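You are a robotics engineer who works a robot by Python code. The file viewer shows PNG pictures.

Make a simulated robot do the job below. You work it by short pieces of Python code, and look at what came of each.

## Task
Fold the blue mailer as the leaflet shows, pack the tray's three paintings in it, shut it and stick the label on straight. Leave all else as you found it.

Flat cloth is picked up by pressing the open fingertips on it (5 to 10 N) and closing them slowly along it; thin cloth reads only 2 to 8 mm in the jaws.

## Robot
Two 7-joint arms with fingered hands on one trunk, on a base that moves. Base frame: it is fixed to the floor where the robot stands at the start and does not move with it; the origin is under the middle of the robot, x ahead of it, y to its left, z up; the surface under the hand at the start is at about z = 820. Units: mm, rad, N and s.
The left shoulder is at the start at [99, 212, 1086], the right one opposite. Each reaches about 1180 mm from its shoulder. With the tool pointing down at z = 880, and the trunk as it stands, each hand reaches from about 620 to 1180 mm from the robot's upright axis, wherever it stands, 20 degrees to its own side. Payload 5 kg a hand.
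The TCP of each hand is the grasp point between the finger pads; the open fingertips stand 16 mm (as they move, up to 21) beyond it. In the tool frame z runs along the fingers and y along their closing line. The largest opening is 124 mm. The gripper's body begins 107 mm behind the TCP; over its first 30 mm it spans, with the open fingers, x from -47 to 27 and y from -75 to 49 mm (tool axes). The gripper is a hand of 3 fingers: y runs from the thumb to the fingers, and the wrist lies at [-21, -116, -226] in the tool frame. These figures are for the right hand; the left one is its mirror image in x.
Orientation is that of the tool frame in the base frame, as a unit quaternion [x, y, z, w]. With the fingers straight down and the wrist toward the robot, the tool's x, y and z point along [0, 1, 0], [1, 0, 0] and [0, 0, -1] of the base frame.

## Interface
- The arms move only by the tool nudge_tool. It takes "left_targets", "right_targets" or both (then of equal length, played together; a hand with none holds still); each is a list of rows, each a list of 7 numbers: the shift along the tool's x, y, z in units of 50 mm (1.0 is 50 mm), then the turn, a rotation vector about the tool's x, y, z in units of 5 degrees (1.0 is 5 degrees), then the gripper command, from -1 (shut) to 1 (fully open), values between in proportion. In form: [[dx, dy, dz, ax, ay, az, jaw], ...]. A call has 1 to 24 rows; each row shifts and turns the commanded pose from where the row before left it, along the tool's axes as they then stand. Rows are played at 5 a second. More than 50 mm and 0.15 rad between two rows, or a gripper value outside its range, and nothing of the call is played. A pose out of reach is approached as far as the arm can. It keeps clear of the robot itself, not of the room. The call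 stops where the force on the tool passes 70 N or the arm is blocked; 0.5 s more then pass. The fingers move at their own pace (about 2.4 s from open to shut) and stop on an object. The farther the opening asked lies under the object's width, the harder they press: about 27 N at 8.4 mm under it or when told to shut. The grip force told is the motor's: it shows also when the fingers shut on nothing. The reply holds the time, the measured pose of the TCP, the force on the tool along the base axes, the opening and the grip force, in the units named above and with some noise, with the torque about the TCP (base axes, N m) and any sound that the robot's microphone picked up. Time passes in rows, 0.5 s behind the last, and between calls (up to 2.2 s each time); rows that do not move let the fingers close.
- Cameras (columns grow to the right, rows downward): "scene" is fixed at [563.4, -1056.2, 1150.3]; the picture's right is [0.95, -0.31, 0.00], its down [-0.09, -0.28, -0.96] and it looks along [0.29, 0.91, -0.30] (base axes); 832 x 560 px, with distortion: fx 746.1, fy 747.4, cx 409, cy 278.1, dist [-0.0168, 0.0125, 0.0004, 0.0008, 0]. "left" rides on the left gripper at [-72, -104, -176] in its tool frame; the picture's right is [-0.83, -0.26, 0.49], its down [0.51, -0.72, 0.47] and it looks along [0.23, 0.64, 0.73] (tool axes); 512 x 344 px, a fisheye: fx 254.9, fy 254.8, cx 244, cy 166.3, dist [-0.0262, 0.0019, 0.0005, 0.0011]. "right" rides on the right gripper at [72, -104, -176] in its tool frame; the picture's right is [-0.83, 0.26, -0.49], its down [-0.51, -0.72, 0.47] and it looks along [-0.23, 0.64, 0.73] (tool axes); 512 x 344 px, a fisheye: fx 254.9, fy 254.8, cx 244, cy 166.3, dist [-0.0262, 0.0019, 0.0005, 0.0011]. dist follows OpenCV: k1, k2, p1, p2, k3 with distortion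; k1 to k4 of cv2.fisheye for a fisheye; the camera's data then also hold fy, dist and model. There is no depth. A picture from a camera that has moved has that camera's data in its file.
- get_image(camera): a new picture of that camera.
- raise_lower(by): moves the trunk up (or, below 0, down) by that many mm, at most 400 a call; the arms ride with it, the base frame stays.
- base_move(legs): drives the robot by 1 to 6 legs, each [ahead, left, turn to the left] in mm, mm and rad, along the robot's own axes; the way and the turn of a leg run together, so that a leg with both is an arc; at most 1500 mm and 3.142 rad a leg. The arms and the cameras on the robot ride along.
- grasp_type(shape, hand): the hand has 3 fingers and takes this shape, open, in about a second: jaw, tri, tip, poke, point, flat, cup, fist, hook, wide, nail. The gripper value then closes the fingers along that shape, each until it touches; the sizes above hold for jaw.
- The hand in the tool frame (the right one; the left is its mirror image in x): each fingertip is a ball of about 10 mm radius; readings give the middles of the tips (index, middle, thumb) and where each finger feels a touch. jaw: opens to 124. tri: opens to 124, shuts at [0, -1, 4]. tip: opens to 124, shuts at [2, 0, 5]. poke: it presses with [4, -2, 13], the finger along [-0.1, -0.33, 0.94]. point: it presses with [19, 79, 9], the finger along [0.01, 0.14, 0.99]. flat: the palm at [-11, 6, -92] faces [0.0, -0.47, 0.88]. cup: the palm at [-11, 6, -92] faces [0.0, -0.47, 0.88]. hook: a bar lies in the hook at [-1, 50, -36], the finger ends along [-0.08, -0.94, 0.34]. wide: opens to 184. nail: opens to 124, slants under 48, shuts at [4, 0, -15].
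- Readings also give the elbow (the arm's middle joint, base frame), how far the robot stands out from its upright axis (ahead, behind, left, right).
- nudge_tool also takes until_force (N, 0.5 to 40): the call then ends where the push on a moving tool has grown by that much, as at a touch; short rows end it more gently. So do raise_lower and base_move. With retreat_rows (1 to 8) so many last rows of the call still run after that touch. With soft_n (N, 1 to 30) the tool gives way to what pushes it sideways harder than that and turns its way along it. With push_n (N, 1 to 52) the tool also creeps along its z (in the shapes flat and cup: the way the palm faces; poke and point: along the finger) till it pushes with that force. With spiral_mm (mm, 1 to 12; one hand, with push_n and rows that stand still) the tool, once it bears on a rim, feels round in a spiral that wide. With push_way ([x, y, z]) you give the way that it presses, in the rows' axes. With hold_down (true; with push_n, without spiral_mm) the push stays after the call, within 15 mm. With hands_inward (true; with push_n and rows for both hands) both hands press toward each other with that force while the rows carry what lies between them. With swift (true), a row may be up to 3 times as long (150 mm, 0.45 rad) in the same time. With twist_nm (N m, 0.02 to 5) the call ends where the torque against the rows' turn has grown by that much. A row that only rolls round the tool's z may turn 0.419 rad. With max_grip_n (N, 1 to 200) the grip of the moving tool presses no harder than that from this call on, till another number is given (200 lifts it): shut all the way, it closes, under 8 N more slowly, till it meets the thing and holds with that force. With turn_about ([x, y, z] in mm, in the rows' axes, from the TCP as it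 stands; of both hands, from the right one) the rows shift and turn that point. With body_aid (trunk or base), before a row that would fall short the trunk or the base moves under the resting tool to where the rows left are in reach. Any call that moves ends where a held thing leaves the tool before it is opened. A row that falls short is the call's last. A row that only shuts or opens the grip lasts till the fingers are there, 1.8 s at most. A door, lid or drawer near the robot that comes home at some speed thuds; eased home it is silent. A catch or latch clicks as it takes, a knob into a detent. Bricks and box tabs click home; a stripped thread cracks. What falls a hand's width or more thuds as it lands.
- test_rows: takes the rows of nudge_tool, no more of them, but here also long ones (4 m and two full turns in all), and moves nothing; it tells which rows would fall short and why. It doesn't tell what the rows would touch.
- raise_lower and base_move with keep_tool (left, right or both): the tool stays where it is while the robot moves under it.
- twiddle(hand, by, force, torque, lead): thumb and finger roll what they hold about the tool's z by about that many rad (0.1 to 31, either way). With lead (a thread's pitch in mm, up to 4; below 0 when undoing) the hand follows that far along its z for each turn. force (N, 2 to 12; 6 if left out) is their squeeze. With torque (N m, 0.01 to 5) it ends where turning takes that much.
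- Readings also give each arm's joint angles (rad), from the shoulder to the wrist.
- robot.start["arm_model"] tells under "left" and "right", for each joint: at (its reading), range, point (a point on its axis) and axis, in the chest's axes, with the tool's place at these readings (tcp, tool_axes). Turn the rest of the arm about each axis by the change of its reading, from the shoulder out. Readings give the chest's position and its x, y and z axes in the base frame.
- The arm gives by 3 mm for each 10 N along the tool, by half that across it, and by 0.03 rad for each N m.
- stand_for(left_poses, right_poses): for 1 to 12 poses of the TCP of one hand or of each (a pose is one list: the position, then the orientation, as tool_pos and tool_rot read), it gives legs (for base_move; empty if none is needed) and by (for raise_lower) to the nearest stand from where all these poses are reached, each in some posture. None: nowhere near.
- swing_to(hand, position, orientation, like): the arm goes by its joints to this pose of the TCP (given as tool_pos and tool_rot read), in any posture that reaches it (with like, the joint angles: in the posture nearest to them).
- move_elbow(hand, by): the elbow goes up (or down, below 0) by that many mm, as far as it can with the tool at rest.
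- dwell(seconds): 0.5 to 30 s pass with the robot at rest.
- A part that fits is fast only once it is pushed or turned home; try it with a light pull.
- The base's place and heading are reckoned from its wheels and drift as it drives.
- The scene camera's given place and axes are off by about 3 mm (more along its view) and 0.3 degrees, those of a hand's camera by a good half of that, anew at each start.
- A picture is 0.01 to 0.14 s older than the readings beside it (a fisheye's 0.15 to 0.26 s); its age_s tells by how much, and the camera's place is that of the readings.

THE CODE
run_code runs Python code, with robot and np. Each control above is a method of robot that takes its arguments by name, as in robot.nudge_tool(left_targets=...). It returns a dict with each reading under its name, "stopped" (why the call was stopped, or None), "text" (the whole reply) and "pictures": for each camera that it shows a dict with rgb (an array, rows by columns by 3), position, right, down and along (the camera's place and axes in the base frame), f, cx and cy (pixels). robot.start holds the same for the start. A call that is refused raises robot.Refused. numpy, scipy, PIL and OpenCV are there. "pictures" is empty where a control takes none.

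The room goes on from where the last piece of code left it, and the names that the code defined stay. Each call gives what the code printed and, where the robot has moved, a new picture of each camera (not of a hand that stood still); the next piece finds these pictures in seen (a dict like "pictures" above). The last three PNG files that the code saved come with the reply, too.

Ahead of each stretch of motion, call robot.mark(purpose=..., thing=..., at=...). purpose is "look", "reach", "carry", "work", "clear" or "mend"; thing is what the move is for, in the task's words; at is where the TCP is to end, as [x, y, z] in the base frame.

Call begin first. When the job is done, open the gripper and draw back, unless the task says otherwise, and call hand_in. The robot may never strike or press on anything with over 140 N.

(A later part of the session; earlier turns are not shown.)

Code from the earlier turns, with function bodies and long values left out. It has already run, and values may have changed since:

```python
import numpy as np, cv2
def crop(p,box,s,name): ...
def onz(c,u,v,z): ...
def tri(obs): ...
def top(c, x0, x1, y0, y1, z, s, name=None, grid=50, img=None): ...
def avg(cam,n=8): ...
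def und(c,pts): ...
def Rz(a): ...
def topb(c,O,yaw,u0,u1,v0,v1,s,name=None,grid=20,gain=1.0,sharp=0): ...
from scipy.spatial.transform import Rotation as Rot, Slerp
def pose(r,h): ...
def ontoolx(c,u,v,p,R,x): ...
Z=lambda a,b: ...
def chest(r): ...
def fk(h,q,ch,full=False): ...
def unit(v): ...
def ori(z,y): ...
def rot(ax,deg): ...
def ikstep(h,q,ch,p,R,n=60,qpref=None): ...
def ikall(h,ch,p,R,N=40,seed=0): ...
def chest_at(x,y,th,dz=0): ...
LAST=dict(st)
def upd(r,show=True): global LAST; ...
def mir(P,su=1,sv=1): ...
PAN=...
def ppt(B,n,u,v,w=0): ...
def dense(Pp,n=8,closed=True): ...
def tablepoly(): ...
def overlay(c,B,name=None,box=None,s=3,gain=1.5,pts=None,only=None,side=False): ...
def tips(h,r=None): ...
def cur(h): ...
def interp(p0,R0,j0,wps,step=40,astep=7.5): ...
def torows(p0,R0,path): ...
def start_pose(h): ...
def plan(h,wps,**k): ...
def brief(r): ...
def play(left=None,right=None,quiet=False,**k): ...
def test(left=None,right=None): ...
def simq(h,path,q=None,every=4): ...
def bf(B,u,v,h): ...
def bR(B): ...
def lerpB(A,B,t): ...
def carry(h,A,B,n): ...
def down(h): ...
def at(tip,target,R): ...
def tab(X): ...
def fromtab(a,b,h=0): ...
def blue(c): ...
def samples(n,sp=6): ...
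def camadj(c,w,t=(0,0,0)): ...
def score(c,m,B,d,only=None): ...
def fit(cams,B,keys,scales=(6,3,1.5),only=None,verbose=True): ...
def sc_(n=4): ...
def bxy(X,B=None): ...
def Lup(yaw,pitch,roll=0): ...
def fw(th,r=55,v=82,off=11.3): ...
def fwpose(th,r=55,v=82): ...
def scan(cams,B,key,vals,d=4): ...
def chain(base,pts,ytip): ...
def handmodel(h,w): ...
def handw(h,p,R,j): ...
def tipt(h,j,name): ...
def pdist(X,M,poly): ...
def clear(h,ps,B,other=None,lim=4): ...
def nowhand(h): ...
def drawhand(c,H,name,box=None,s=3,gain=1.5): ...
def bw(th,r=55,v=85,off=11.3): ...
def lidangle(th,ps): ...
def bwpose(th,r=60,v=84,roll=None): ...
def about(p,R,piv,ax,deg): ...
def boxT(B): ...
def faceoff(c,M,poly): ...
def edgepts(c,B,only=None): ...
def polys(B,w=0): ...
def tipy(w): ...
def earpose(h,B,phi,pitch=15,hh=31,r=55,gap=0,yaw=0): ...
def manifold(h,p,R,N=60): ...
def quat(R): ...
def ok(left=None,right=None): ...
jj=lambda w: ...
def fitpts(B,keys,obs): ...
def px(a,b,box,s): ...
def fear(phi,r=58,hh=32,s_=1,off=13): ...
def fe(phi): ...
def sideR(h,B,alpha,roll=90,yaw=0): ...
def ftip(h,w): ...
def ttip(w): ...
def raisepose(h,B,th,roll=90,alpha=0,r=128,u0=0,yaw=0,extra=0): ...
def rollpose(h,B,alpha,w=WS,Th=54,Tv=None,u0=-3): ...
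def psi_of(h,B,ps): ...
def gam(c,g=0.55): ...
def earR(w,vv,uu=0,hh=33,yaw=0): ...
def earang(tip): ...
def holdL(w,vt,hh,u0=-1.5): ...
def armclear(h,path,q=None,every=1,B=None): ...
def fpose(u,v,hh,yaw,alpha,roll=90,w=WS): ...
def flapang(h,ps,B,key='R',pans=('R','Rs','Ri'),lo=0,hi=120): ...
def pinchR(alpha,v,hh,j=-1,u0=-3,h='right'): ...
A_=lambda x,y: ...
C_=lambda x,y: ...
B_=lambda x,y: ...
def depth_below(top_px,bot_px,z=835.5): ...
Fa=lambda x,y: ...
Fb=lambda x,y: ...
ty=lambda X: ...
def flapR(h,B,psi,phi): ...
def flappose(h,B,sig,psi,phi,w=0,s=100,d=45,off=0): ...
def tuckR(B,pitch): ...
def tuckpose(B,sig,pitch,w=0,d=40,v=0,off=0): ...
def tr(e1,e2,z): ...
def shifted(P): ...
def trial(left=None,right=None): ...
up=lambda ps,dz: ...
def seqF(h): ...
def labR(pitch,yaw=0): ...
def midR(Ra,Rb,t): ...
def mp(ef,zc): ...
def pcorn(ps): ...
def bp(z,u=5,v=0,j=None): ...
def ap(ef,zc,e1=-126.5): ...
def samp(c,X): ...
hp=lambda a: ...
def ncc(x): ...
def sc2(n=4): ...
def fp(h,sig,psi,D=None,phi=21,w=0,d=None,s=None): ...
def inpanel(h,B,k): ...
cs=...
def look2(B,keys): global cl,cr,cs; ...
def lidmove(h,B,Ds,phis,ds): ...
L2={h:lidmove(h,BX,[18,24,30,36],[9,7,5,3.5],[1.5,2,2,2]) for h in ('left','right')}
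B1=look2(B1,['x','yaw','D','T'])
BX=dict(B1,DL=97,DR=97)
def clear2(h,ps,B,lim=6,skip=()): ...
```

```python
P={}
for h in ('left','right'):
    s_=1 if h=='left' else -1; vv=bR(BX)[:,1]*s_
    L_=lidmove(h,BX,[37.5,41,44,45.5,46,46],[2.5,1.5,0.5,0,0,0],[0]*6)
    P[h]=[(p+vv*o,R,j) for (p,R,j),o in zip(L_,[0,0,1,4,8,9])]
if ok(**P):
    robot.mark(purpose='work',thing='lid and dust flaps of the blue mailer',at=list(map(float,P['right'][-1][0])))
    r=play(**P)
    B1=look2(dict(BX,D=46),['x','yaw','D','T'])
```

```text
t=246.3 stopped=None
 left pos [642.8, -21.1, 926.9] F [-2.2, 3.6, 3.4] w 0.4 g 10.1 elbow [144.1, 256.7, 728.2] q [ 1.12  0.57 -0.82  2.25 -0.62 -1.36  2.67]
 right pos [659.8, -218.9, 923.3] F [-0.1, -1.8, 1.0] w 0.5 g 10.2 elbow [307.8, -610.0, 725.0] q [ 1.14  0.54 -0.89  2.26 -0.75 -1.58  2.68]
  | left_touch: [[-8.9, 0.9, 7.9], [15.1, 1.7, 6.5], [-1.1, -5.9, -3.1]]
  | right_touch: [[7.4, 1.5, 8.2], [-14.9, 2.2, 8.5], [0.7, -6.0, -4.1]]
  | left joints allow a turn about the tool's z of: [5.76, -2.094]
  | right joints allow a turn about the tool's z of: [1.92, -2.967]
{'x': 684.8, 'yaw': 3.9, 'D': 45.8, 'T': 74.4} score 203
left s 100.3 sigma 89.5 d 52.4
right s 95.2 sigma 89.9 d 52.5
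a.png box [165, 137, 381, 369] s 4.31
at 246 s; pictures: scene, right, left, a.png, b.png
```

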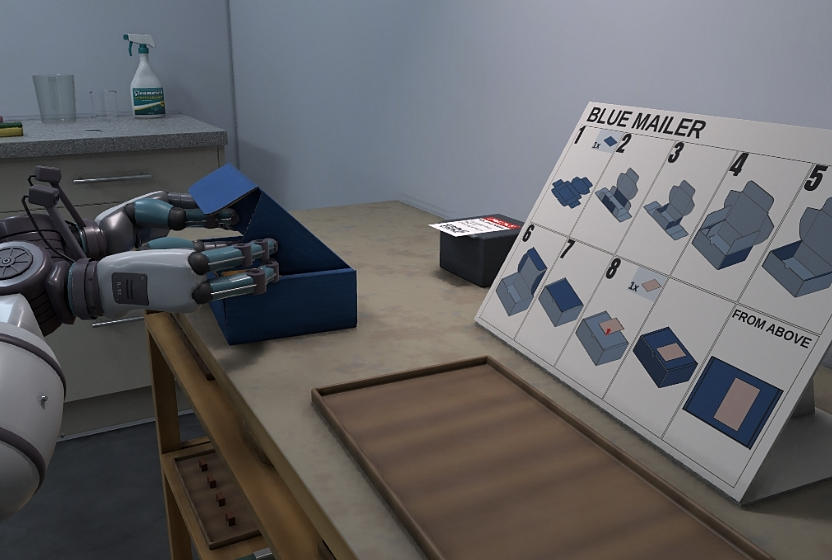

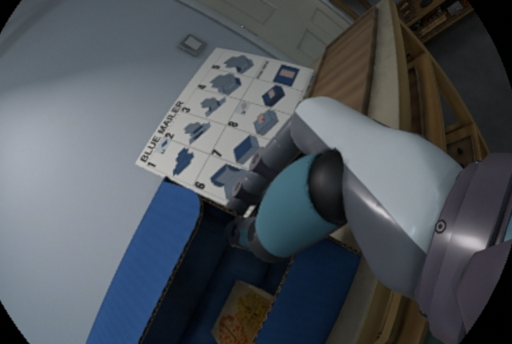

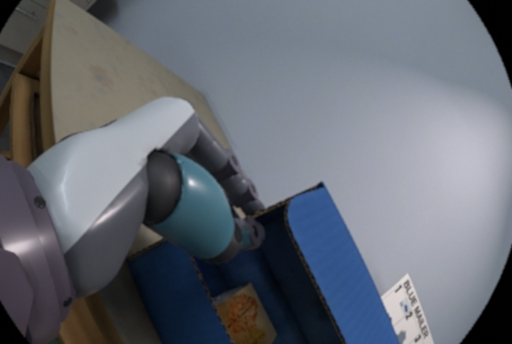

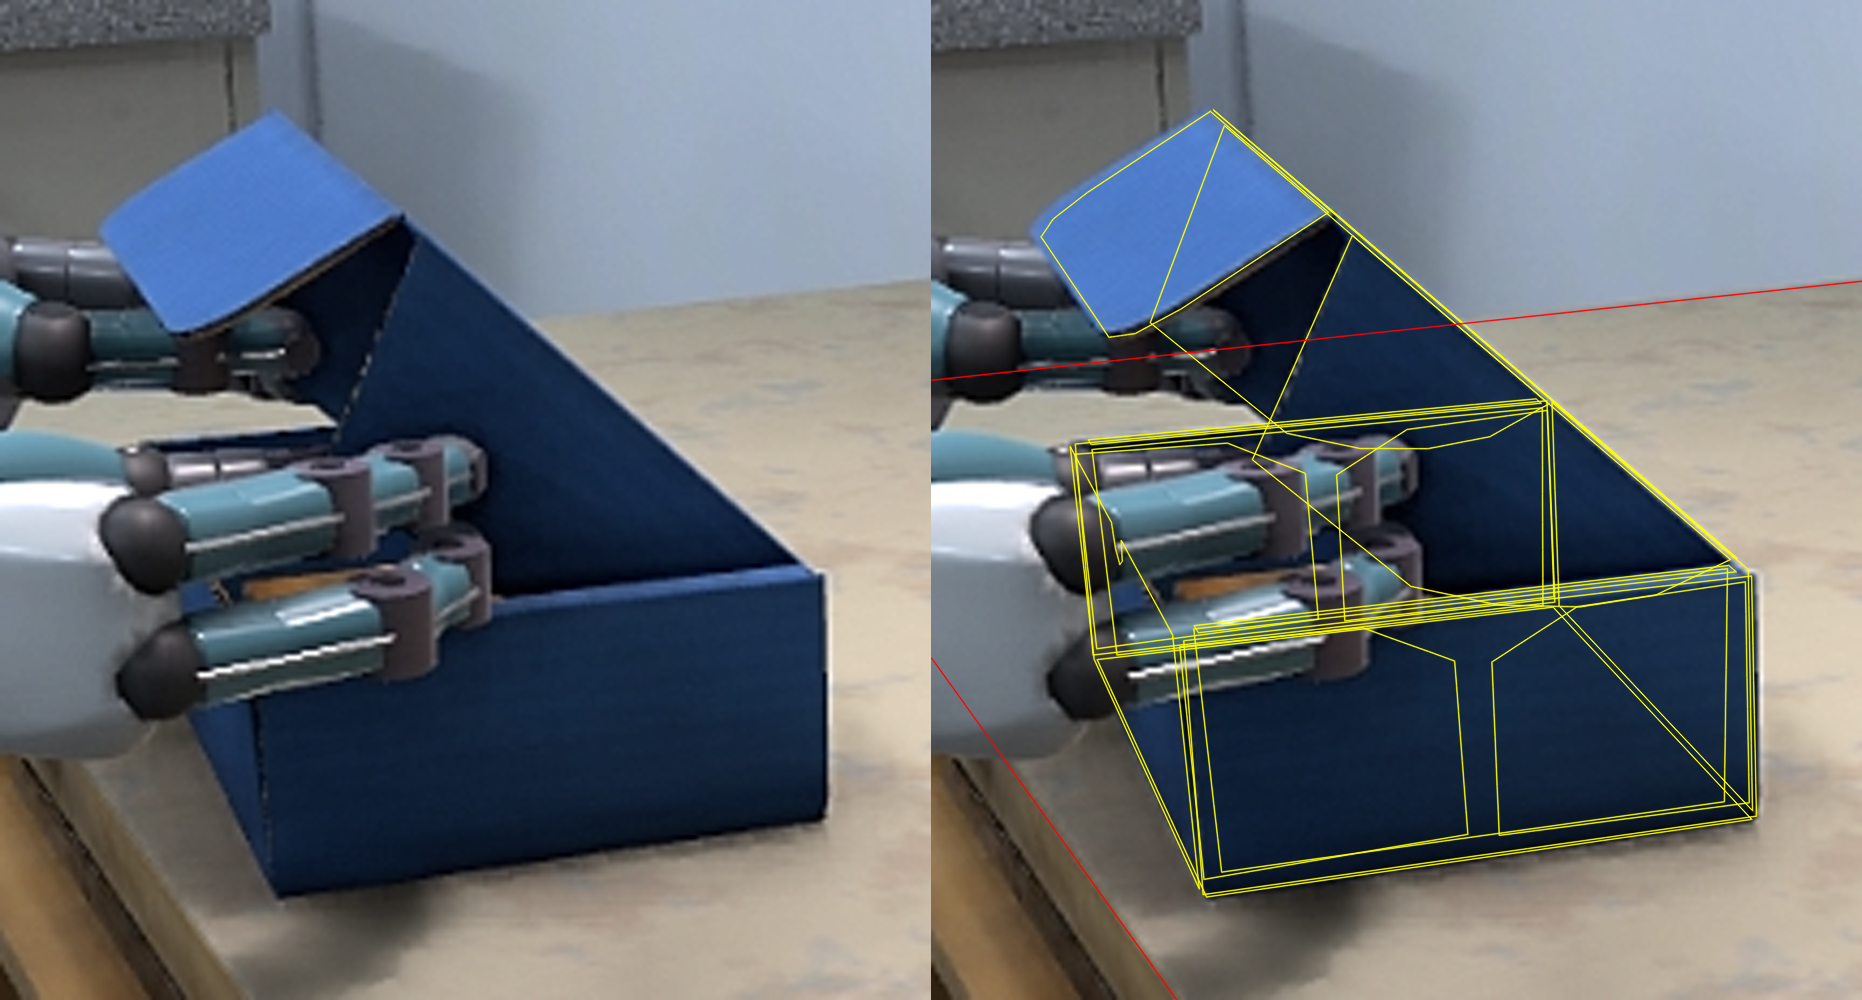

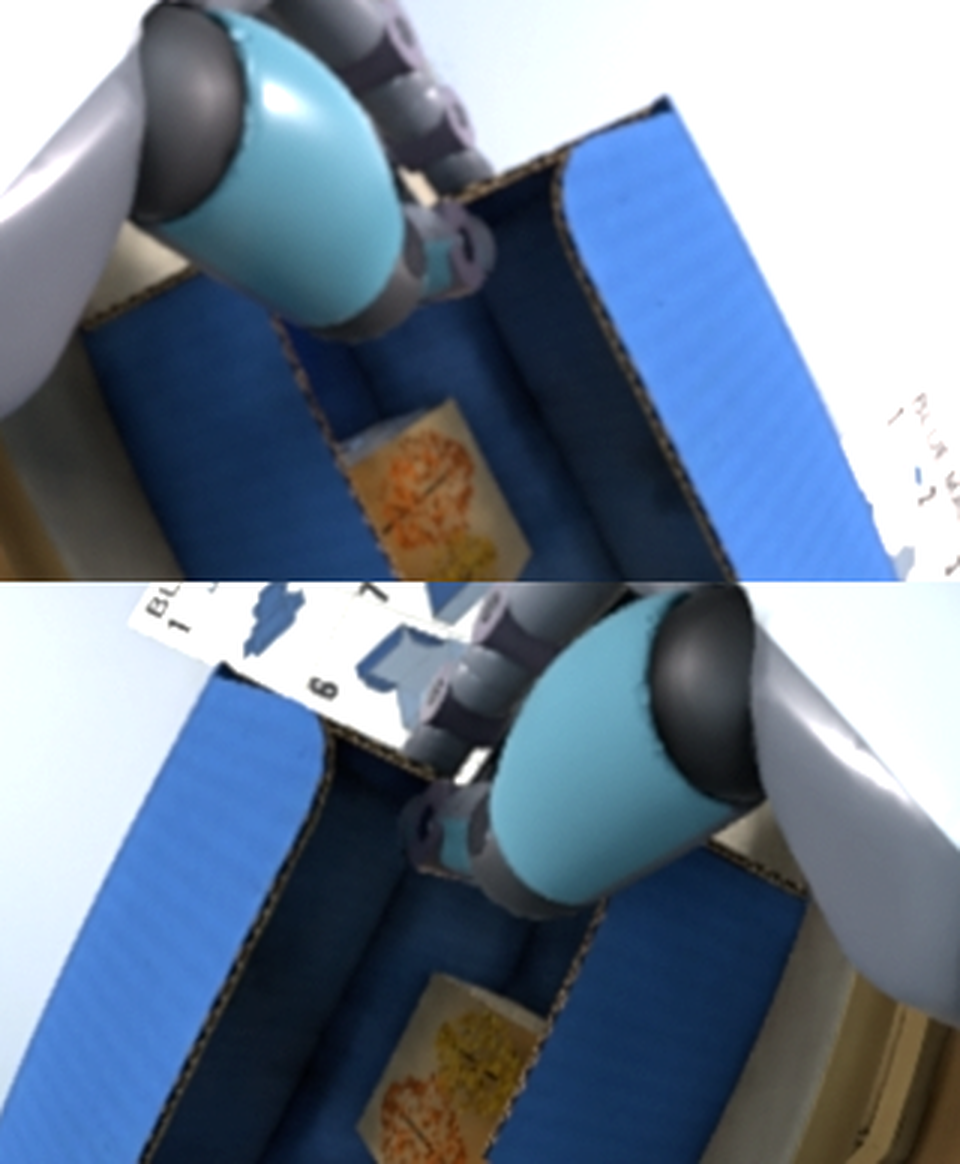

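```python
BX=dict(B1,DL=89,DR=89)
def mind(h,ps,B,k):
    H=handw(h,*ps); T=boxT(B)[k]
    d={n:(pdist(S_[:,:3],T,PAN[k][3])-S_[:,3]).min() for n,S_ in H.items()}
    n=min(d,key=d.get); return d[n],n
def presspose(B,D,s,v,pitch=0,w=0,gap=0,yaw=0,h='right'):
    Bd=dict(B,D=D); Rr=rot([0,0,1],yaw)@tuckR(B,pitch); n=-boxT(Bd)['D'][:3,2]
    p=at(ttip(w),ppt(Bd,'D',147+s,v,-30),Rr)
    for _ in range(3):
        d,nm=mind(h,(p,Rr,jj(w)),Bd,'D'); p=p-n*(d-gap)
    return (p,Rr,jj(w))
for D in (46,60,70,80,90):
    ps=presspose(BX,D,110,-20)
    print(D,ps[0].round(1),mind('right',ps,dict(BX,D=D),'D'),clear('right',ps,dict(BX,D=D,T=100 if D>50 else 74),other=nowhand('left') if D<50 else None))
h='right'; p0,R0=start_pose(h); uu,vv,hh=bR(BX).T
pe,Re,_=presspose(BX,46,110,-20,gap=3)
print('turn',np.degrees(Rot.from_matrix(R0.T@Re).magnitude()))
wps=[(p0-uu*25+hh*4,R0,jj(22),25),(p0-uu*85+hh*8,R0,jj(22),32),(p0-uu*112+hh*30,midR(R0,Re,0.1),jj(20)),(p0-uu*105+hh*75+vv*15,midR(R0,Re,0.3),jj(10)),(p0-uu*50+hh*112+vv*45,midR(R0,Re,0.6),jj(0)),(pe+hh*35+uu*8,midR(R0,Re,0.92),jj(0)),(pe+hh*8+uu*4,Re,jj(0),28),(pe,Re,jj(0))]
PR=[(p0,R0,jj(22))]+interp(p0,R0,jj(22),wps)
LH=nowhand('left')
for ps in PR: print(ps[0].round(0),clear(h,ps,BX,other=LH,lim=6))
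print(ok(right=PR)); print(armclear('right',PR))
```

```text
46 [ 703.  -136.7  983.4] (np.float64(1.3822276656583199e-14), 'thumbtip') ['thumbtip-D 0']
60 [ 685.  -137.9  965.3] (np.float64(3.069766663088558e-14), 'thumbtip') ['thumbtip-D 0']
70 [ 674.7 -138.6  949.5] (np.float64(-5.034861416675085e-14), 'thumbtip') ['thumbtip-D -0']
80 [ 667.2 -139.1  931.9] (np.float64(4.801714581503802e-14), 'thumbtip') ['thumbtip-D 0']
90 [ 662.8 -139.4  912.9] (np.float64(-4.6129766673175254e-14), 'thumbtip') ['indextip-D 1', 'middletip-D 2', 'thumbtip-D -0']
turn 107.91706531782172
[ 661. -219.  923.] ['middletip-R 5', 'middletip-Rs 4', 'thumb-DR 5']
[ 649. -220.  925.] []
[ 636. -220.  927.] []
[ 606. -223.  929.] []
[ 576. -225.  931.] []
[ 563. -225.  942.] []
[ 549. -226.  953.] []
[ 551. -221.  968.] []
[ 553. -216.  983.] []
[ 555. -211.  998.] []
[ 566. -204. 1005.] []
[ 576. -197. 1013.] []
[ 587. -191. 1020.] []
[ 598. -184. 1027.] []
[ 608. -177. 1035.] []
[ 629. -169. 1032.] []
[ 650. -161. 1029.] []
[ 671. -153. 1026.] []
[ 692. -144. 1023.] []
[ 713. -136. 1021.] []
[ 711. -136. 1007.] []
[ 709. -136.  994.] []
[ 705. -137.  986.] ['thumbtip-D 3']
right right hand would fall short: row 7, 8, 9, 10, 11, 12, 13, 14, 15 (row 7: joint 4 at its end (1 is at the shoulder); short by 13.0 mm and 0.07 rad; another posture of the arm reaches the last pose; with body_aid the robot looks for a place from which the rows are in reach)
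False
[(0, 147, array([ 1.15,  0.54, -0.89,  2.26, -0.74, -1.57,  2.68]), array([-345., -966.,  -93.]), array([-179., -595.,   82.]), np.float64(0.0)), (1, 159, array([ 1.14,  0.54, -0.89,  2.28, -0.75, -1.59,  2.67]), array([-349., -967.,  -95.]), array([-192., -593.,   84.]), np.float64(0.001)), (2, 172, array([ 1.13,  0.54, -0.9 ,  2.31, -0.76, -1.61,  2.66]), array([-353., -967.,  -97.]), array([-204., -592.,   86.]), np.float64(0.001)), (3, 200, array([ 1.1 ,  0.55, -0.92,  2.37, -0.8 , -1.65,  2.64]), array([-363., -967., -103.]), array([-234., -589.,   88.]), np.float64(0.0)), (4, 226, array([ 1.08,  0.54, -0.95,  2.43, -0.84, -1.7 ,  2.61]), array([-372., -966., -109.]), array([-264., -586.,   90.]), np.float64(0.0)), (5, 238, array([ 1.1 ,  0.57, -0.95,  2.49, -0.77, -1.72,  2.51]), array([-367., -976., -100.]), array([-280., -597.,  112.]), np.float64(0.0)), (6, 238, array([ 1.12,  0.59, -0.94,  2.51, -0.69, -1.75,  2.41]), array([-359., -984.,  -90.]), array([-280., -604.,  124.]), np.float64(0.08)), (7, 227, array([ 1.19,  0.6 , -0.9 ,  2.51, -0.54, -1.78,  2.29]), array([-338., -989.,  -73.]), array([-265., -613.,  150.]), np.float64(0.141)), (8, 217, array([ 1.26,  0.6 , -0.86,  2.51, -0.38, -1.82,  2.17]), array([-314., -991.,  -54.]), array([-252., -621.,  182.]), np.float64(0.178)), (9, 205, array([ 1.33,  0.59, -0.81,  2.51, -0.21, -1.86,  2.06]), array([-290., -989.,  -34.]), array([-242., -628.,  219.]), np.float64(0.184)), (10, 192, array([ 1.4 ,  0.59, -0.77,  2.51, -0.07, -1.88,  1.98]), array([-270., -988.,  -14.]), array([-237., -634.,  250.]), np.float64(0.123)), (11, 176, array([ 1.46,  0.58, -0.74,  2.51,  0.07, -1.89,  1.9 ]), array([-251., -985.,    5.]), array([-236., -638.,  280.]), np.float64(0.045)), (12, 160, array([ 1.52,  0.57, -0.72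,  2.49,  0.19, -1.91,  1.82]), array([-233., -982.,   26.]), array([-227., -639.,  306.]), np.float64(0.0)), (13, 147, array([ 1.59,  0.56, -0.71,  2.43,  0.3 , -1.92,  1.74]), array([-217., -979.,   48.]), array([-206., -638.,  331.]), np.float64(0.0)), (14, 138, array([ 1.66,  0.55, -0.72,  2.37,  0.41, -1.93,  1.66]), array([-201., -975.,   72.]), array([-183., -635.,  355.]), np.float64(0.0)), (15, 132, array([ 1.69,  0.53, -0.72,  2.28,  0.48, -1.92,  1.55]), array([-190., -965.,   82.]), array([-149., -630.,  369.]), np.float64(0.0)), (16, 127, array([ 1.74,  0.51, -0.73,  2.18,  0.54, -1.91,  1.44]), array([-178., -955.,   96.]), array([-113., -624.,  383.]), np.float64(0.0)), (17, 125, array([ 1.78,  0.48, -0.75,  2.08,  0.59, -1.91,  1.33]), array([-166., -944.,  111.]), array([ -77., -615.,  395.]), np.float64(0.0)), (18, 125, array([ 1.83,  0.45, -0.78,  1.97,  0.63, -1.91,  1.22]), array([-154., -931.,  129.]), array([ -39., -604.,  405.]), np.float64(0.0)), (19, 129, array([ 1.88,  0.42, -0.81,  1.85,  0.67, -1.91,  1.11]), array([-142., -915.,  147.]), array([  -2., -591.,  414.]), np.float64(0.0)), (20, 131, array([ 1.89,  0.42, -0.85,  1.83,  0.7 , -1.91,  1.07]), array([-141., -915.,  151.]), array([   6., -585.,  407.]), np.float64(0.0)), (21, 134, array([ 1.9 ,  0.42, -0.88,  1.81,  0.73, -1.92,  1.03]), array([-139., -914.,  155.]), array([  14., -578.,  400.]), np.float64(0.0)), (22, 131, array([ 1.89,  0.42, -0.88,  1.83,  0.72, -1.92,  1.03]), array([-141., -916.,  149.]), array([  10., -577.,  392.]), np.float64(0.0))]
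at 246 s; pictures: scene
```

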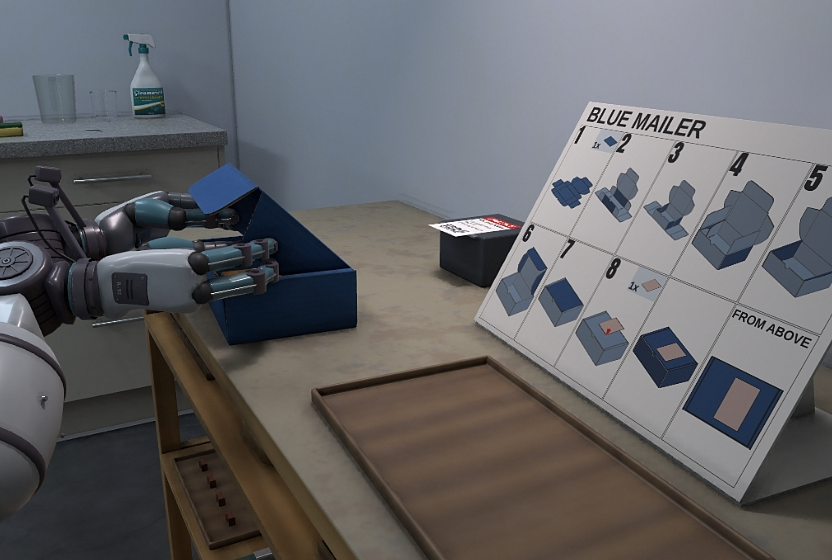

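```python
print([j['range'] for j in robot.start['arm_model']['right']['joints']] if 'joints' in robot.start['arm_model']['right'] else robot.start['arm_model']['right'].keys())
def uvh(B,X): return (np.linalg.inv(boxT(B)['base'])@np.r_[X,1])[:3]
h='right'; p0,R0=start_pose(h); print(uvh(BX,p0))
wps=[(p0-uu*22+hh*3,R0,jj(22),25),(p0-uu*50+hh*4-vv*4,R0,jj(20),32),(p0-uu*60+hh*10-vv*34,midR(R0,Re,0.06),jj(14)),(p0-uu*52+hh*45-vv*46,midR(R0,Re,0.2),jj(6)),(p0-uu*22+hh*92-vv*28,midR(R0,Re,0.47),jj(0)),(p0+uu*22+hh*104+vv*30,midR(R0,Re,0.75),jj(0)),(pe+hh*24+uu*8-vv*8,midR(R0,Re,0.94),jj(0)),(pe+hh*7+uu*4,Re,jj(0),28),(pe,Re,jj(0))]
PR=[(p0,R0,jj(22))]+interp(p0,R0,jj(22),wps)
for ps in PR: print(uvh(BX,ps[0]).round(0),clear(h,ps,BX,other=LH,lim=8))
print(ok(right=PR)); simq('right',PR,every=2)
# left hand on the tuck
def pushpose(B,D,T,d,v,psi,phi,w=20,gap=0):
    Bd=dict(B,D=D,T=T); Rr=flapR('left',B,psi,phi); n=-boxT(Bd)['T'][:3,2]; y_,z_=tipy(w)
    p=at([16,y_,z_+0.6],ppt(Bd,'T',295+d,v,-30),Rr)
    for _ in range(3):
        dd,nm=mind('left',(p,Rr,jj(w)),Bd,'T'); p=p-n*(dd-gap)
    return (p,Rr,jj(w))
for psi,phi in ((68,0),(68,15),(55,10),(45,10)):
    print(psi,phi)
    Q=[]
    for D,T,d in ((52,74,42),(56,90,42),(60,105,42),(65,110,41),(69,106,38)):
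        ps=pushpose(BX,D,T,d,30,psi,phi); Q.append(ps); Bd=dict(BX,D=D,T=T)
        print('  ',D,T,uvh(BX,ps[0]).round(0),clear('left',ps,Bd,other=handw('right',*presspose(BX,D,110,-20)),lim=5))
    pl,Rl=start_pose('left'); pth=interp(pl,Rl,-1,Q); simq('left',pth,every=3)
```

```text
dict_keys(['at', 'range', 'point', 'axis', 'slides', 'tcp', 'tool_axes'])
[-30.49 -99.05 102.1 ]
[-30. -99. 102.] ['indextip-DR 7', 'middletip-DR 6', 'middletip-R 5', 'middletip-Rs 4', 'thumb-DR 5']
[-52. -99. 105.] ['indextip-DR 6', 'middletip-DR 8', 'middletip-Rs 7']
[ -80. -103.  106.] []
[ -90. -133.  112.] []
[ -88. -137.  124.] []
[ -85. -141.  135.] []
[ -82. -145.  147.] []
[ -75. -141.  159.] []
[ -67. -136.  171.] []
[ -60. -132.  182.] []
[ -52. -127.  194.] []
[ -44. -115.  196.] []
[ -35. -104.  199.] ['thumbtip-T 6']
[-26. -92. 201.] ['thumbtip-D 6', 'thumbtip-T 4']
[-17. -81. 204.] ['thumbtip-D 7']
[ -8. -69. 206.] []
[  3. -55. 200.] []
[ 15. -42. 195.] []
[ 27. -28. 189.] []
[ 23. -20. 172.] []
[ 19. -20. 165.] ['thumb-D 7', 'thumbtip-D 3']
right right hand would fall short: row 7 (row 7: joint 4 at its end (1 is at the shoulder); short by 7.0 mm and 0.052 rad; another posture of the arm reaches the last pose; with body_aid the robot looks for a place from which the rows are in reach)
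False
0 [ 1.15  0.54 -0.89  2.26 -0.74 -1.57  2.68] elbow(table) [-345. -966.  -93.] err 0.000
2 [ 1.1   0.56 -0.92  2.36 -0.79 -1.64  2.65] elbow(table) [-364. -972. -101.] err 0.000
4 [ 1.13  0.71 -0.84  2.48 -0.54 -1.62  2.5 ] elbow(table) [ -371. -1034.   -58.] err 0.000
6 [ 1.22  0.78 -0.78  2.51 -0.3  -1.62  2.35] elbow(table) [ -355. -1062.   -19.] err 0.013
8 [ 1.37  0.81 -0.74  2.5   0.03 -1.63  2.14] elbow(table) [ -320. -1074.    27.] err 0.000
10 [ 1.54  0.81 -0.73  2.42  0.32 -1.66  1.91] elbow(table) [ -283. -1074.    74.] err 0.000
12 [ 1.67  0.75 -0.77  2.32  0.48 -1.7   1.73] elbow(table) [ -245. -1053.   102.] err 0.000
14 [ 1.79  0.68 -0.82  2.19  0.62 -1.75  1.56] elbow(table) [ -210. -1026.   131.] err 0.000
16 [ 1.89  0.6  -0.89  2.03  0.72 -1.79  1.37] elbow(table) [-177. -993.  161.] err 0.000
18 [ 1.98  0.51 -0.97  1.85  0.8  -1.81  1.18] elbow(table) [-148. -952.  190.] err 0.000
20 [ 1.99  0.49 -1.02  1.83  0.83 -1.83  1.12] elbow(table) [-143. -941.  191.] err 0.000
68 0
   52 74 [-95.  13. 166.] ['middle-T 2', 'middletip-T 0']
   56 90 [-95.  13. 145.] ['middle-T 4', 'middletip-T 0']
   60 105 [-90.  13. 126.] ['middle-T 4', 'middletip-T 0']
   65 110 [-88.  13. 112.] ['indextip-T 2', 'middle-T 4', 'middletip-T 0']
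   69 106 [-92.  13. 105.] ['indextip-T 2', 'middle-T 4', 'middletip-T -0']
0 [ 1.14  0.54 -0.85  2.29 -0.62 -1.4   2.63] elbow(table) [-347.  -99.  -95.] err 0.000
3 [ 1.2   0.39 -0.92  2.38 -0.68 -1.58  2.48] elbow(table) [-313. -163. -106.] err 0.000
6 [ 1.13  0.43 -0.96  2.32 -0.75 -1.51  2.59] elbow(table) [-344. -147. -118.] err 0.000
7 [ 1.11  0.44 -0.96  2.32 -0.76 -1.5   2.6 ] elbow(table) [-349. -144. -121.] err 0.000
68 15
   52 74 [-91.  13. 170.] ['middle-T 3', 'middletip-T 0']
   56 90 [-90.  13. 148.] ['middle-T 4', 'middletip-T -0']
   60 105 [-85.  13. 129.] ['index-T 4', 'indextip-T 0', 'middle-T 4', 'middletip-T 0']
   65 110 [-89.  13. 115.] ['index-T 5', 'indextip-T -0', 'middletip-T 5']
   69 106 [-93.  13. 108.] ['index-T 5', 'indextip-T -0', 'middletip-T 5']
0 [ 1.16  0.53 -0.83  2.3  -0.54 -1.46  2.57] elbow(table) [-338. -102.  -91.] err 0.000
3 [ 1.3   0.32 -0.84  2.4  -0.4  -1.85  2.32] elbow(table) [-268. -194.  -82.] err 0.000
6 [ 1.23  0.38 -0.9   2.37 -0.45 -1.76  2.42] elbow(table) [-299. -167.  -98.] err 0.001
7 [ 1.22  0.39 -0.91  2.38 -0.46 -1.75  2.43] elbow(table) [-305. -165. -100.] err 0.000
55 10
   52 74 [-95.  17. 169.] ['middle-T 1', 'middletip-T -0']
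   56 90 [-94.  17. 147.] ['middle-T 1', 'middletip-T -0']
   60 105 [-88.  17. 128.] ['index-T 4', 'indextip-T 2', 'middle-T 1', 'middletip-T 0']
   65 110 [-90.  17. 114.] ['index-T 2', 'indextip-T 0', 'middle-T 3', 'middletip-T 3']
   69 106 [-94.  17. 108.] ['index-T 2', 'indextip-T -0', 'middle-T 3', 'middletip-T 3']
0 [ 1.15  0.57 -0.82  2.31 -0.52 -1.38  2.61] elbow(table) [-346.  -84.  -85.] err 0.000
3 [ 1.26  0.51 -0.81  2.45 -0.22 -1.53  2.44] elbow(table) [-302. -109.  -69.] err 0.000
6 [ 1.17  0.55 -0.85  2.41 -0.31 -1.42  2.51] elbow(table) [-337.  -95.  -86.] err 0.000
7 [ 1.15  0.55 -0.85  2.41 -0.33 -1.42  2.51] elbow(table) [-343.  -93.  -89.] err 0.000
45 10
   52 74 [-97.  20. 170.] ['middle-T 0', 'middletip-T 1']
   56 90 [-97.  20. 148.] ['middle-T -0', 'middletip-T 2']
   60 105 [-92.  20. 129.] ['index-T 4', 'indextip-T 4', 'middle-T 0', 'middletip-T 2']
   65 110 [-92.  20. 115.] ['index-T 0', 'indextip-T -0', 'middle-T 1', 'middletip-T 2']
   69 106 [-95.  20. 108.] ['index-T 0', 'indextip-T -0', 'middle-T 1', 'middletip-T 2']
0 [ 1.15  0.6  -0.82  2.32 -0.48 -1.33  2.62] elbow(table) [-350.  -72.  -79.] err 0.000
3 [ 1.27  0.65 -0.77  2.46 -0.02 -1.31  2.5 ] elbow(table) [-319.  -49.  -38.] err 0.000
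6 [ 1.17  0.67 -0.81  2.41 -0.13 -1.2   2.54] elbow(table) [-353.  -43.  -58.] err 0.000
7 [ 1.15  0.68 -0.81  2.42 -0.15 -1.19  2.54] elbow(table) [-359.  -41.  -60.] err 0.000
at 246 s; pictures: scene
```

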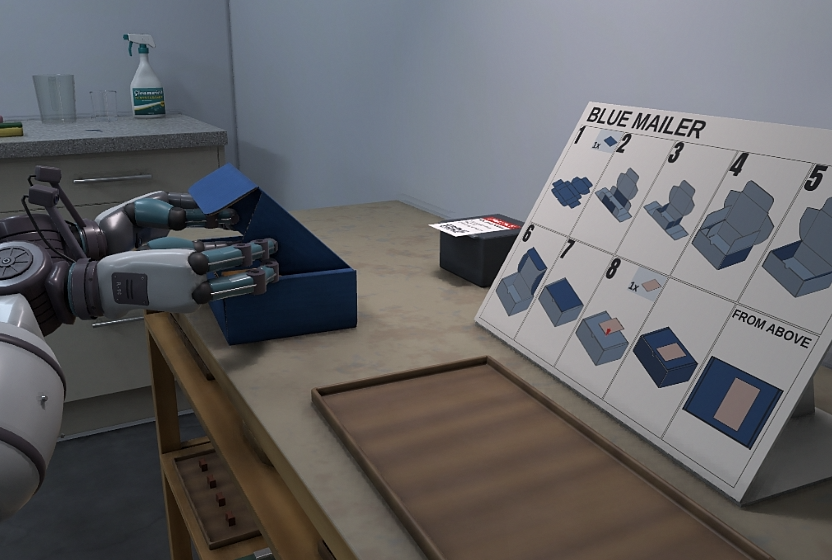

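```python
h='right'; p0,R0=start_pose(h); W=lambda u,v,hh_:bf(BX,u,v,hh_)
wps=[(W(-52,-99,105),R0,jj(22),25),(W(-79,-104,106),R0,jj(20),32),(W(-84,-131,111),midR(R0,Re,0.05),jj(14)),(W(-62,-144,143),midR(R0,Re,0.19),jj(6)),(W(-20,-130,186),midR(R0,Re,0.46),jj(0)),(W(17,-72,202),midR(R0,Re,0.74),jj(0)),(pe+hh*24+uu*8-vv*8,midR(R0,Re,0.94),jj(0)),(pe+hh*7+uu*4,Re,jj(0),28),(pe,Re,jj(0))]
PR=interp(p0,R0,jj(22),wps)
for ps in PR: print(uvh(BX,ps[0]).round(0),clear(h,ps,BX,other=LH,lim=8))
if ok(right=PR):
    robot.mark(purpose='clear',thing='right dust flap',at=list(map(float,wps[2][0])))
    r=play(right=[(p0,R0,jj(22))]+PR[:3],max_grip_n=20)
    if not r['stopped']:
        robot.mark(purpose='reach',thing='lid of the blue mailer',at=list(map(float,pe)))
        r=play(right=PR[3:])
    cs=sc2(4); B1=fit([cs],BX,['x','yaw','D','T']); overlay(cs,B1,'a.png',s=None,side=True)
```

```text
[-52. -99. 105.] ['indextip-DR 6', 'middletip-DR 7', 'middletip-Rs 7']
[ -79. -104.  106.] []
[ -84. -131.  111.] []
[ -77. -135.  122.] []
[ -69. -140.  132.] []
[ -62. -144.  143.] []
[ -52. -140.  154.] []
[ -41. -137.  164.] []
[ -30. -133.  175.] []
[ -20. -130.  186.] []
[ -13. -118.  189.] []
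[  -5. -107.  192.] []
[  2. -95. 196.] []
[ 10. -84. 199.] []
[ 17. -72. 202.] []
[ 20. -57. 198.] []
[ 24. -43. 193.] []
[ 27. -28. 189.] []
[ 23. -20. 172.] []
[ 19. -20. 165.] ['thumb-D 7', 'thumbtip-D 3']
t=248.9 stopped=None
 left pos [644.6, -21.8, 925.4] F [0.3, 1.1, 2.1] w 0.4 g 9.8 elbow [145.7, 258.2, 727.5] q [ 1.12  0.57 -0.83  2.25 -0.62 -1.36  2.67]
 right pos [608.6, -252.2, 931.0] F [-0.5, -0.4, -1.0] w 15.0 g 0.0 elbow [274.0, -647.6, 722.8] q [ 1.04  0.62 -0.82  2.43 -0.69 -1.58  2.55]
  | left_touch: [[-9.3, 0.3, 7.9], [16.1, 0.9, 7.1], [-0.5, -6.1, -1.6]]
  | right joints allow a turn about the tool's z of: [1.571, -6.109]
t=252.7 stopped=None
 left pos [644.5, -23.1, 925.0] F [-0.8, 1.0, 3.3] w 0.4 g 10.5 elbow [144.4, 259.8, 730.0] q [ 1.12  0.57 -0.83  2.25 -0.62 -1.35  2.67]
 right pos [704.2, -136.9, 985.0] F [0.1, -0.5, 0.2] w 0.0 g 20.3 elbow [503.1, -553.9, 1015.1] q [ 2.    0.5  -1.04  1.83  0.84 -1.83  1.14]
  | left_touch: [[-8.8, -0.5, 7.8], [16.9, 1.1, 6.6], [-1.0, -6.2, -1.5]]
  | right joints allow a turn about the tool's z of: [2.269, -3.84]
{'x': 684.6, 'yaw': 4.0, 'D': 46.2, 'T': 77.1} score 215
a.png box [165, 137, 381, 369] s 4.31
at 253 s; pictures: scene, right, a.png
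```

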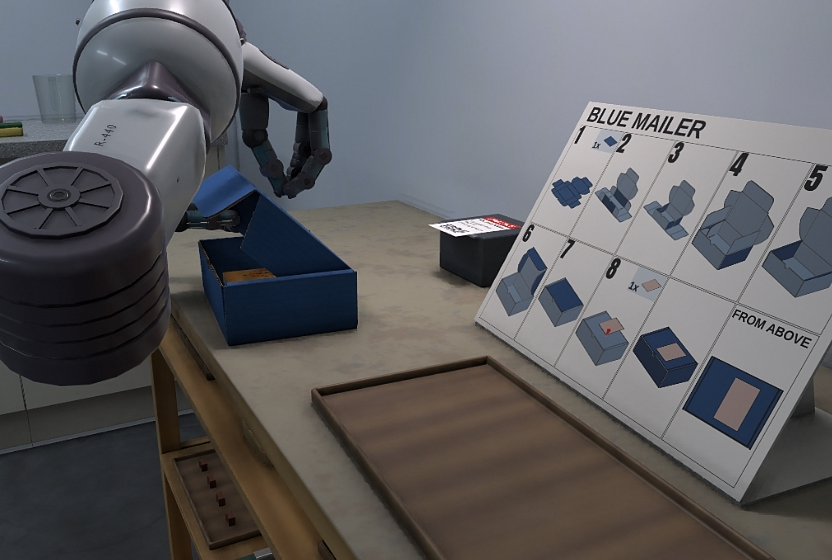

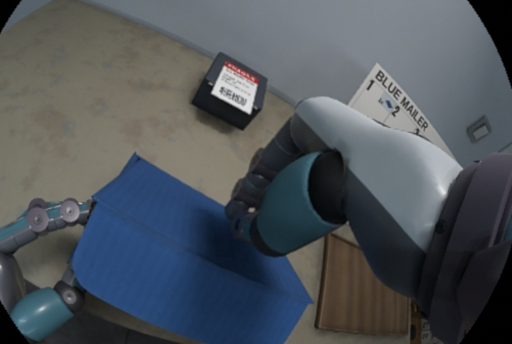

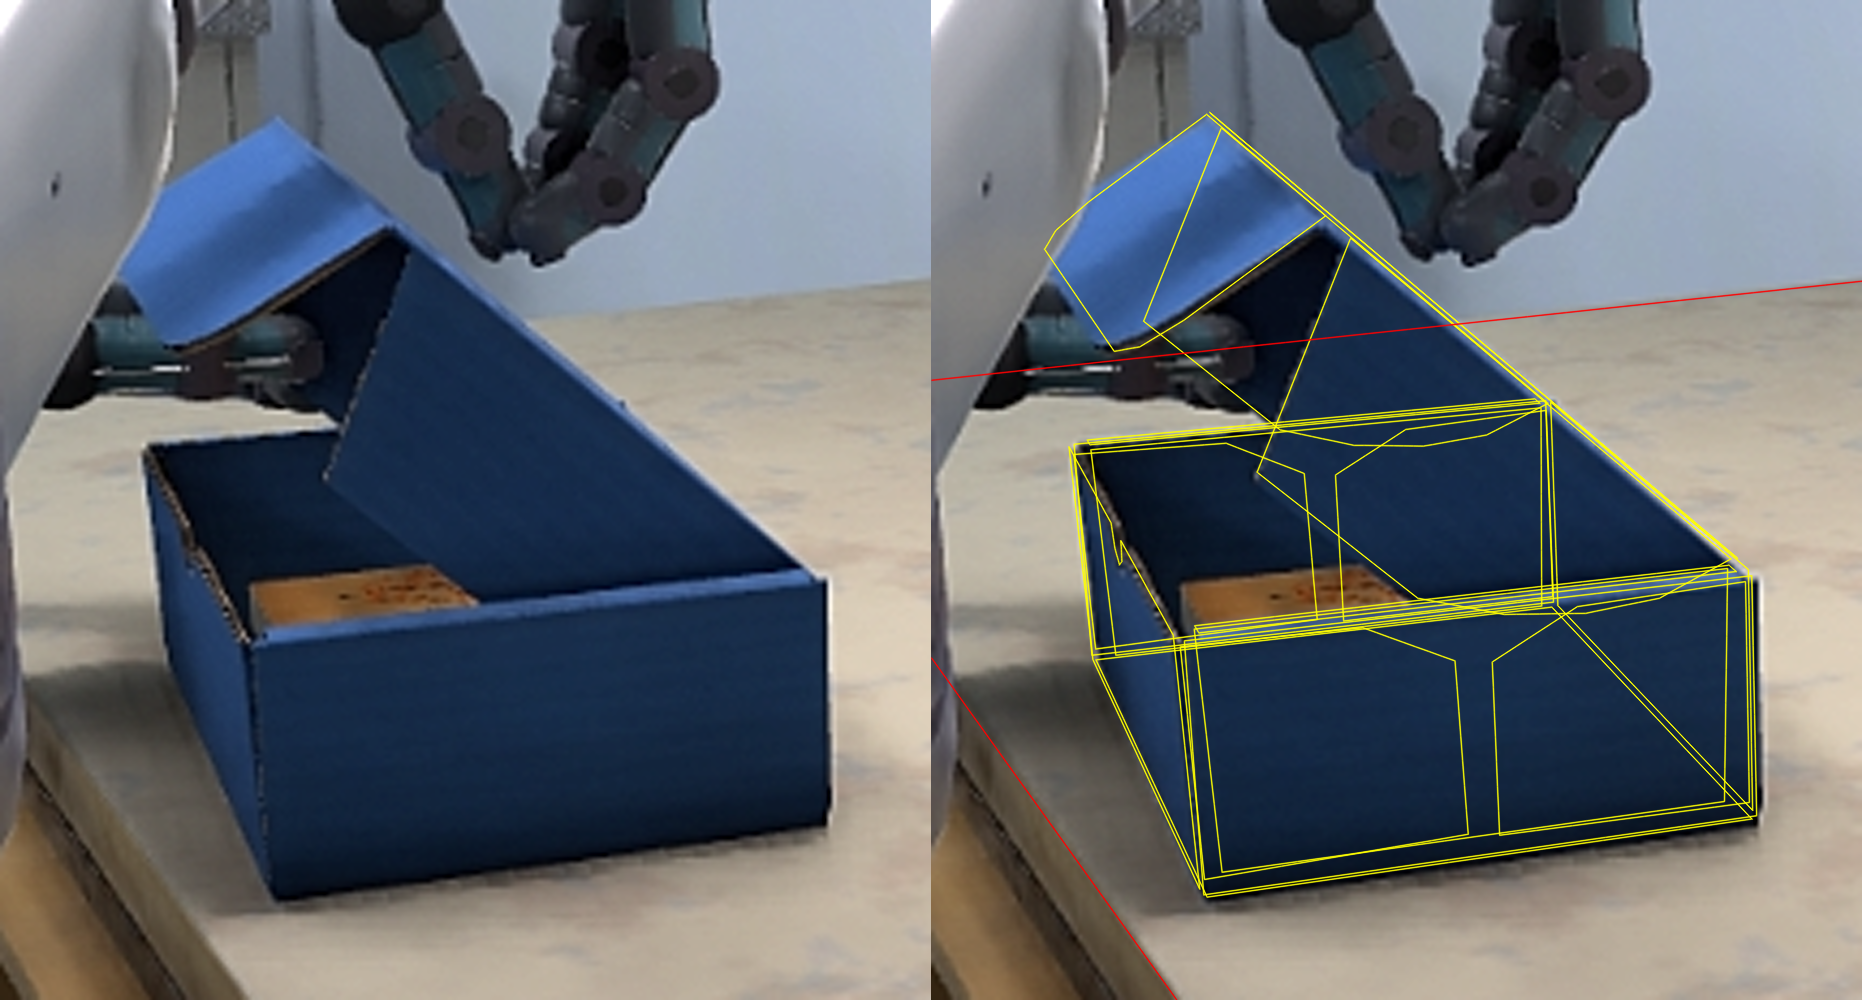

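```python
cr=avg('right',4); cl=avg('left',4)
B1=fit([cs,cr,cl],dict(BX,D=47),['x','y','yaw','D','T'])
B1=fit([cs,cr,cl],B1,['x','y','yaw','D','T','F'],scales=(2,1.2))
overlay(cs,B1,'a.png',s=None); overlay(cr,B1,'b.png',s=None,side=True); overlay(cl,B1,'c.png',s=None,side=True)
print(mind('right',(*cur('right'),-1),B1,'D'))
```

```text
{'x': 684.7, 'y': -121.1, 'yaw': 4.0, 'D': 46.2, 'T': 76.2} score 358
{'x': 684.2, 'y': -121.0, 'yaw': 4.0, 'D': 46.1, 'T': 76.2, 'F': 89.2} score 311
a.png box [165, 137, 381, 370] s 4.29
b.png box [40, 126, 341, 344] s 4.59
c.png box [101, 157, 434, 344] s 4.2
(np.float64(2.7070668646971425), 'thumbtip')
at 253 s; pictures: a.png, b.png, c.png
```

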